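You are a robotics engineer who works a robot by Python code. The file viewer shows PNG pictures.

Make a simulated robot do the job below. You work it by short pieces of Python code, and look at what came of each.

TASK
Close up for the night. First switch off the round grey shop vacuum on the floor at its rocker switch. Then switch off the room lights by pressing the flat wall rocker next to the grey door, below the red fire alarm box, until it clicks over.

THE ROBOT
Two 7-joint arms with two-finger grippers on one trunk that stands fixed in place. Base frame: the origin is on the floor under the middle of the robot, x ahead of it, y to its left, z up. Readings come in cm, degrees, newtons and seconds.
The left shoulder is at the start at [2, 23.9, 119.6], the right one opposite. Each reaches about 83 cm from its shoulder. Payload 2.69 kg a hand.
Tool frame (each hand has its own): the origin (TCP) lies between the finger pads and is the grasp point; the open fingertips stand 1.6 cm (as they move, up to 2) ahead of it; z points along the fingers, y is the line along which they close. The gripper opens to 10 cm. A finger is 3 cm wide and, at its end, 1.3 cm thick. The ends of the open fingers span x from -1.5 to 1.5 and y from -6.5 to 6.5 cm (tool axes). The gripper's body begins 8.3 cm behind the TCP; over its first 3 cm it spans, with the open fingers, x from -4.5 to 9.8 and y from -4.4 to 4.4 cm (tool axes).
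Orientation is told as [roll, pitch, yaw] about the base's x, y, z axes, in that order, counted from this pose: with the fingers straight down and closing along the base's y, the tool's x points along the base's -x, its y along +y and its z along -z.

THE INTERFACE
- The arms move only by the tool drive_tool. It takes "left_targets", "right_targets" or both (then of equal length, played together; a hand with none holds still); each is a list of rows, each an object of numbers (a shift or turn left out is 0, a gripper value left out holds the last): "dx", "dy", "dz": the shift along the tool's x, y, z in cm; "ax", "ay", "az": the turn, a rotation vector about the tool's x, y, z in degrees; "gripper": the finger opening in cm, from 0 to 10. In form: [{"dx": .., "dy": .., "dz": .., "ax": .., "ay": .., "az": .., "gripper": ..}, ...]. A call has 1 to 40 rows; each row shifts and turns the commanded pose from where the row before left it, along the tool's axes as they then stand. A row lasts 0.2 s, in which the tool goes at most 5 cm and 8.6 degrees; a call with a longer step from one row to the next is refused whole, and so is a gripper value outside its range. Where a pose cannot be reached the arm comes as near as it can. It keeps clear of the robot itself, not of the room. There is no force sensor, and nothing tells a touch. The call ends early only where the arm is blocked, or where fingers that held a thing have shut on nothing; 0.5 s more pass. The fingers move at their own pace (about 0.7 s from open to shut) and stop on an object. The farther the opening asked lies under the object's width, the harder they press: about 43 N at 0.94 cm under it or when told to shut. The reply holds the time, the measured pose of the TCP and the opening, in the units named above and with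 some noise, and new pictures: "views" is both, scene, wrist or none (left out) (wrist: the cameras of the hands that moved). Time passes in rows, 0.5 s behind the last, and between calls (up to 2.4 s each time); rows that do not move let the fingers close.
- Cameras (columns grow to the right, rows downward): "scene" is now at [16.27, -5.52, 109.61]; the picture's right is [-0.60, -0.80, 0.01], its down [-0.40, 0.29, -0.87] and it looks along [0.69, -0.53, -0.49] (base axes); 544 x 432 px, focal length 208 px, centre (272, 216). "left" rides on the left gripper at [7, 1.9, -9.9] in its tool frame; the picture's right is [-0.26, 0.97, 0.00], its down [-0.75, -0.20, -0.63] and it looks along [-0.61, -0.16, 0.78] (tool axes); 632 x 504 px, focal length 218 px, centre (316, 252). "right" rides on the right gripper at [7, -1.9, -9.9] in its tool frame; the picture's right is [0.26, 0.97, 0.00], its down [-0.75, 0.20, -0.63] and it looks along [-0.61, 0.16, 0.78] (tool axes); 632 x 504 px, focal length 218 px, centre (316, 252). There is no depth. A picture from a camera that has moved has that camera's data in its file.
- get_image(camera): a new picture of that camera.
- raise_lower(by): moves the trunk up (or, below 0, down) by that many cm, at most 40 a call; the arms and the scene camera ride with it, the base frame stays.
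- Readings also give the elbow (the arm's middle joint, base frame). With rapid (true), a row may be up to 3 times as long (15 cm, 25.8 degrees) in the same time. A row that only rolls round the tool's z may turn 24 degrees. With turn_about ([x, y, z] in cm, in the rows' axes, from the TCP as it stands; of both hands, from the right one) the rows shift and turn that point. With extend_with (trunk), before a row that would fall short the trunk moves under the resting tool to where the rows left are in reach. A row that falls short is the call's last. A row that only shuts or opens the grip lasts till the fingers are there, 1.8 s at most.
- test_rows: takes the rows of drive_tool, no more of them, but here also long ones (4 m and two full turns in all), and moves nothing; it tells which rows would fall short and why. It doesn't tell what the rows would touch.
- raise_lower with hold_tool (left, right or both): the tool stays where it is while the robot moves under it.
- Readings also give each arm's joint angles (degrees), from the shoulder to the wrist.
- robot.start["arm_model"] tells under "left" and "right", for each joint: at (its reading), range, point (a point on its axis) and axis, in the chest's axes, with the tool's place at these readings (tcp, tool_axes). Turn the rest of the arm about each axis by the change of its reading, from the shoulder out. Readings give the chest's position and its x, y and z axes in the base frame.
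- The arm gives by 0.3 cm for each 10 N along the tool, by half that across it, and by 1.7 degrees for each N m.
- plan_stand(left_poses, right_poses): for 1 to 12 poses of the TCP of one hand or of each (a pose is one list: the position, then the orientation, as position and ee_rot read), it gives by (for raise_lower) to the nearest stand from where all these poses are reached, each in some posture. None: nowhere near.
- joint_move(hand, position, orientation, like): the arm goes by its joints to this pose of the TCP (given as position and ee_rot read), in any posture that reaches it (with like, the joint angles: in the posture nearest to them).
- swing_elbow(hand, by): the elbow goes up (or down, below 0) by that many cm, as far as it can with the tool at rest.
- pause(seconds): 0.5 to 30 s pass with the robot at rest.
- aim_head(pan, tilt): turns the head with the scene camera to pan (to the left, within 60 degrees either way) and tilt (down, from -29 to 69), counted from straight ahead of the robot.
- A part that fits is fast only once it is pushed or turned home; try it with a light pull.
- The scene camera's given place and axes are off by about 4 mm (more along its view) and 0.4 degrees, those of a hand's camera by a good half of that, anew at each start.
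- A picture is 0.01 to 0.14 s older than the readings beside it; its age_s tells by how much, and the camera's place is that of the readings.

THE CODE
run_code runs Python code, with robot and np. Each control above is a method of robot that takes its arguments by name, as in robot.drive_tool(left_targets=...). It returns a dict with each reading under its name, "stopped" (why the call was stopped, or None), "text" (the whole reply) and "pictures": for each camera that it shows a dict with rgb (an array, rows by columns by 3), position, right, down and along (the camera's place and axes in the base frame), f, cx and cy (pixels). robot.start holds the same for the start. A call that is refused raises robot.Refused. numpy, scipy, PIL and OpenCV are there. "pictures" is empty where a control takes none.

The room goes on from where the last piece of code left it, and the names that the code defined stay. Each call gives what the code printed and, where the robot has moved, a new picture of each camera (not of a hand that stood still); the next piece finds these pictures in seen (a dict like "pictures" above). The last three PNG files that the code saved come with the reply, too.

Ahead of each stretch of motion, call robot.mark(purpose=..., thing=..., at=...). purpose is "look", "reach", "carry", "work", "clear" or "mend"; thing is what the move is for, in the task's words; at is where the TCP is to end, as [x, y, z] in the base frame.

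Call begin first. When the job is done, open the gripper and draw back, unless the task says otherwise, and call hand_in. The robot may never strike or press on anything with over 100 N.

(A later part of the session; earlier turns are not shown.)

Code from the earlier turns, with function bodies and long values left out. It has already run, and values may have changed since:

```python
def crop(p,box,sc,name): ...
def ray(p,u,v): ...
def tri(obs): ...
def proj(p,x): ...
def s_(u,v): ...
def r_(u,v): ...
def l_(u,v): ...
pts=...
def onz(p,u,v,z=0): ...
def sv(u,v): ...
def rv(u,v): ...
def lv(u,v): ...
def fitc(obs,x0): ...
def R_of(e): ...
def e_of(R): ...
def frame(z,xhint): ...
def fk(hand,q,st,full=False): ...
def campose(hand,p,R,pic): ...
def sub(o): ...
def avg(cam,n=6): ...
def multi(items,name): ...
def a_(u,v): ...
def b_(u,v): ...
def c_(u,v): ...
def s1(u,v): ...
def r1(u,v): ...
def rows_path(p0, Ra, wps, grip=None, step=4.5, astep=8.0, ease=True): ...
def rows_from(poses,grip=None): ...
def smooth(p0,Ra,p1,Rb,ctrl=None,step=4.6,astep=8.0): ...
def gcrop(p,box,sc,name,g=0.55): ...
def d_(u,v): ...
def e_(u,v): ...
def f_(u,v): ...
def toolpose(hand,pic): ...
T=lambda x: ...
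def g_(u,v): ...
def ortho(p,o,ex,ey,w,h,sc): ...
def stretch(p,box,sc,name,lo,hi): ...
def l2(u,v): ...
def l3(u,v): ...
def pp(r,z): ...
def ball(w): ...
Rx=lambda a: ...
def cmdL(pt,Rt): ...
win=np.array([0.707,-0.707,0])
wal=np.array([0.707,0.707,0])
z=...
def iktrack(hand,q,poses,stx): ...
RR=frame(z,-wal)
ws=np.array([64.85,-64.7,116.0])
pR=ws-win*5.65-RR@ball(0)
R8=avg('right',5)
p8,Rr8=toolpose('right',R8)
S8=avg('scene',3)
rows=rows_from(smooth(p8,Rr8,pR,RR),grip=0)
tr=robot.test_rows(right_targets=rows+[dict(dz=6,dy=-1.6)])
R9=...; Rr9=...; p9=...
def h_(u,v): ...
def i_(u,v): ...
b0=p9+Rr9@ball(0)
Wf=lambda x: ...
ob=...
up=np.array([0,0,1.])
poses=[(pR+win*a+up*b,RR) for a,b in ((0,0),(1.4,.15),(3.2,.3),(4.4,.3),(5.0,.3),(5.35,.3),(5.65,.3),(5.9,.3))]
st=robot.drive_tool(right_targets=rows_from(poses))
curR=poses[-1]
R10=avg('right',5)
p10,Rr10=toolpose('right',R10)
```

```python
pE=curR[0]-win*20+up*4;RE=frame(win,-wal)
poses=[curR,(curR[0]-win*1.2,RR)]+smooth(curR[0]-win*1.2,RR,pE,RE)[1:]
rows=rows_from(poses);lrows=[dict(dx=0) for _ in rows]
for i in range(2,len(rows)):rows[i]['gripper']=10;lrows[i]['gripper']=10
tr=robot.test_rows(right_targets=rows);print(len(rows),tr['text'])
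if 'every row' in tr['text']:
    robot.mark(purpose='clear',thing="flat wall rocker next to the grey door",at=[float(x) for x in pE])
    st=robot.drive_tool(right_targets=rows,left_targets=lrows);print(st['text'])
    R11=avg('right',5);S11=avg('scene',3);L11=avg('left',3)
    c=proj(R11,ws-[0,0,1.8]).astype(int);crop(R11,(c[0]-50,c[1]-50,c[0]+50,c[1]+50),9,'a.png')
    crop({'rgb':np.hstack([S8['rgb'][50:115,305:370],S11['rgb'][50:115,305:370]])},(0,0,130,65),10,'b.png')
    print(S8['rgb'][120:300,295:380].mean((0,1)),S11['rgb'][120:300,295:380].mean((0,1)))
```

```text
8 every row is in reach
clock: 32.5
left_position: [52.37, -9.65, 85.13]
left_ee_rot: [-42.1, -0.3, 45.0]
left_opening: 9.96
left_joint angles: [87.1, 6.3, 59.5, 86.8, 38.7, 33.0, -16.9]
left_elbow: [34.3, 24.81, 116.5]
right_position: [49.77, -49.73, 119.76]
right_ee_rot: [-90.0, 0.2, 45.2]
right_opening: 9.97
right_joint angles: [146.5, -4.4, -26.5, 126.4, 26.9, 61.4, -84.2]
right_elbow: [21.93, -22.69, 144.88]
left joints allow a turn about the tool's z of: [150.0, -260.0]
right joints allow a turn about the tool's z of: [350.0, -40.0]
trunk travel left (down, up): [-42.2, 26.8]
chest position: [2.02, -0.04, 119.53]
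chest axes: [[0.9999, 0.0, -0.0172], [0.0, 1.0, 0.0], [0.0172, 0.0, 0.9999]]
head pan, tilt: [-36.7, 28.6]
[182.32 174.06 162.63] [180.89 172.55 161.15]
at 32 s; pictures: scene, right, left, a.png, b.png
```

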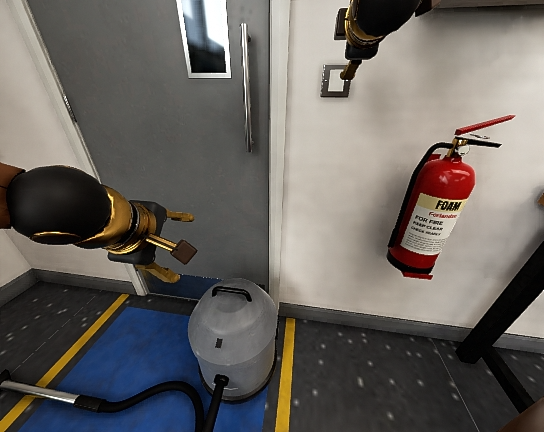

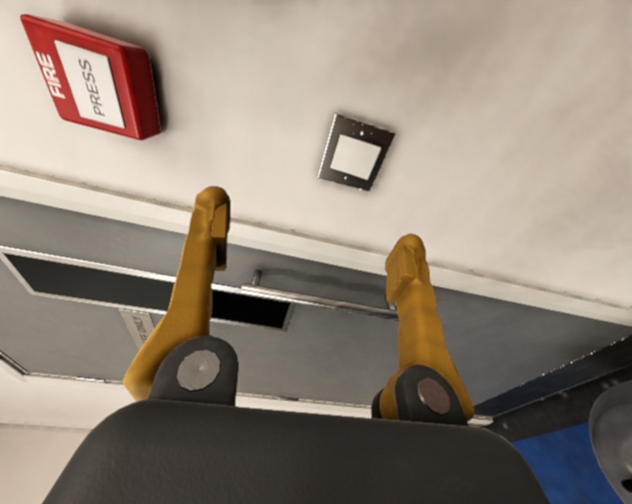

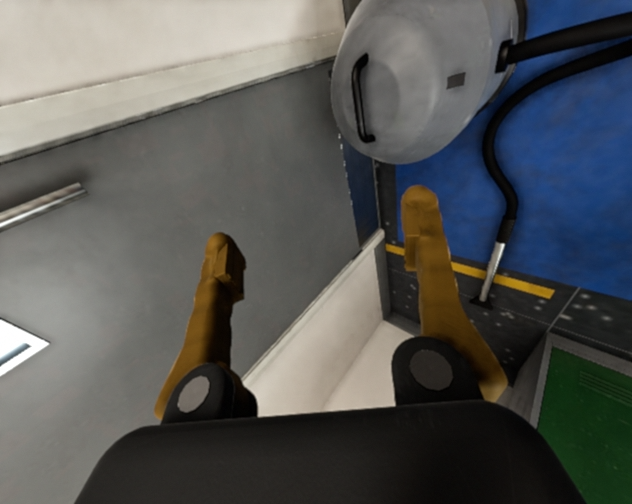

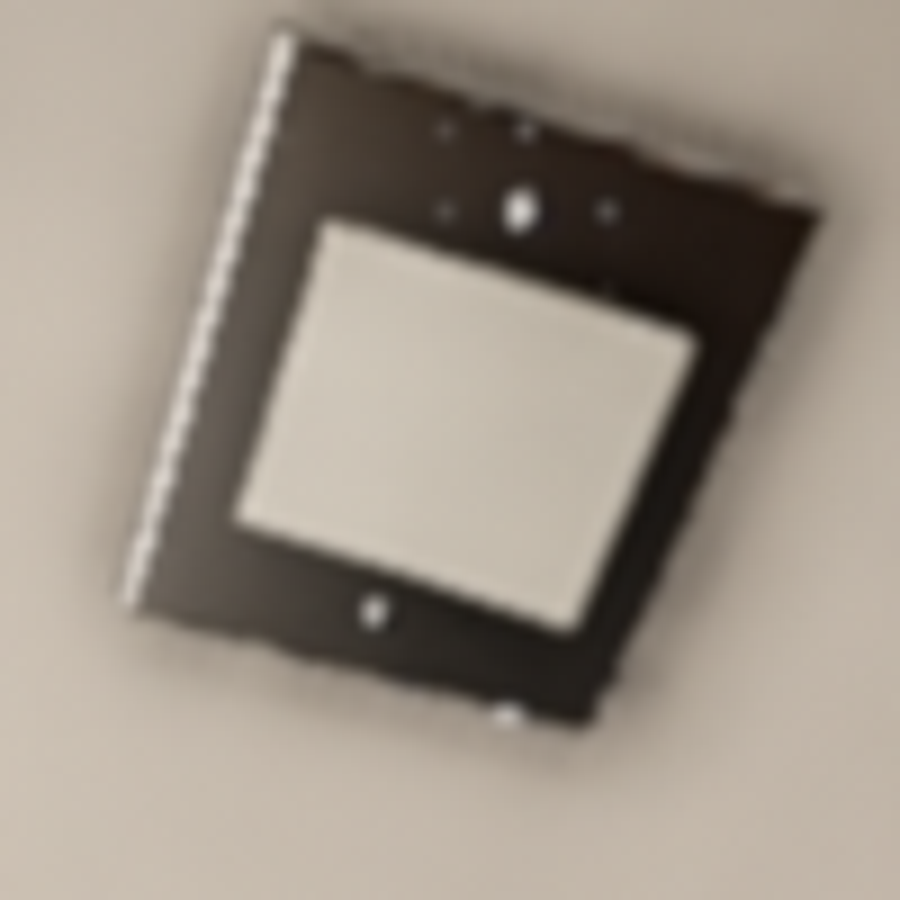

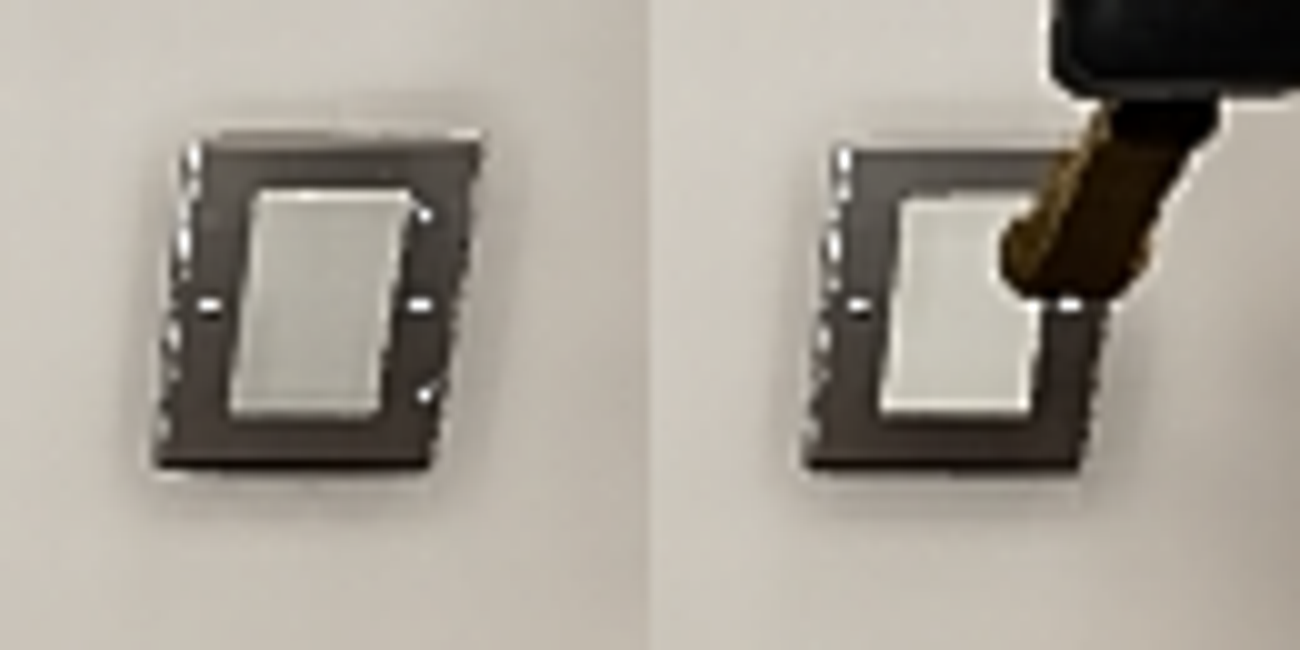

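Request:
hand_in()

```text
Handed in.
```

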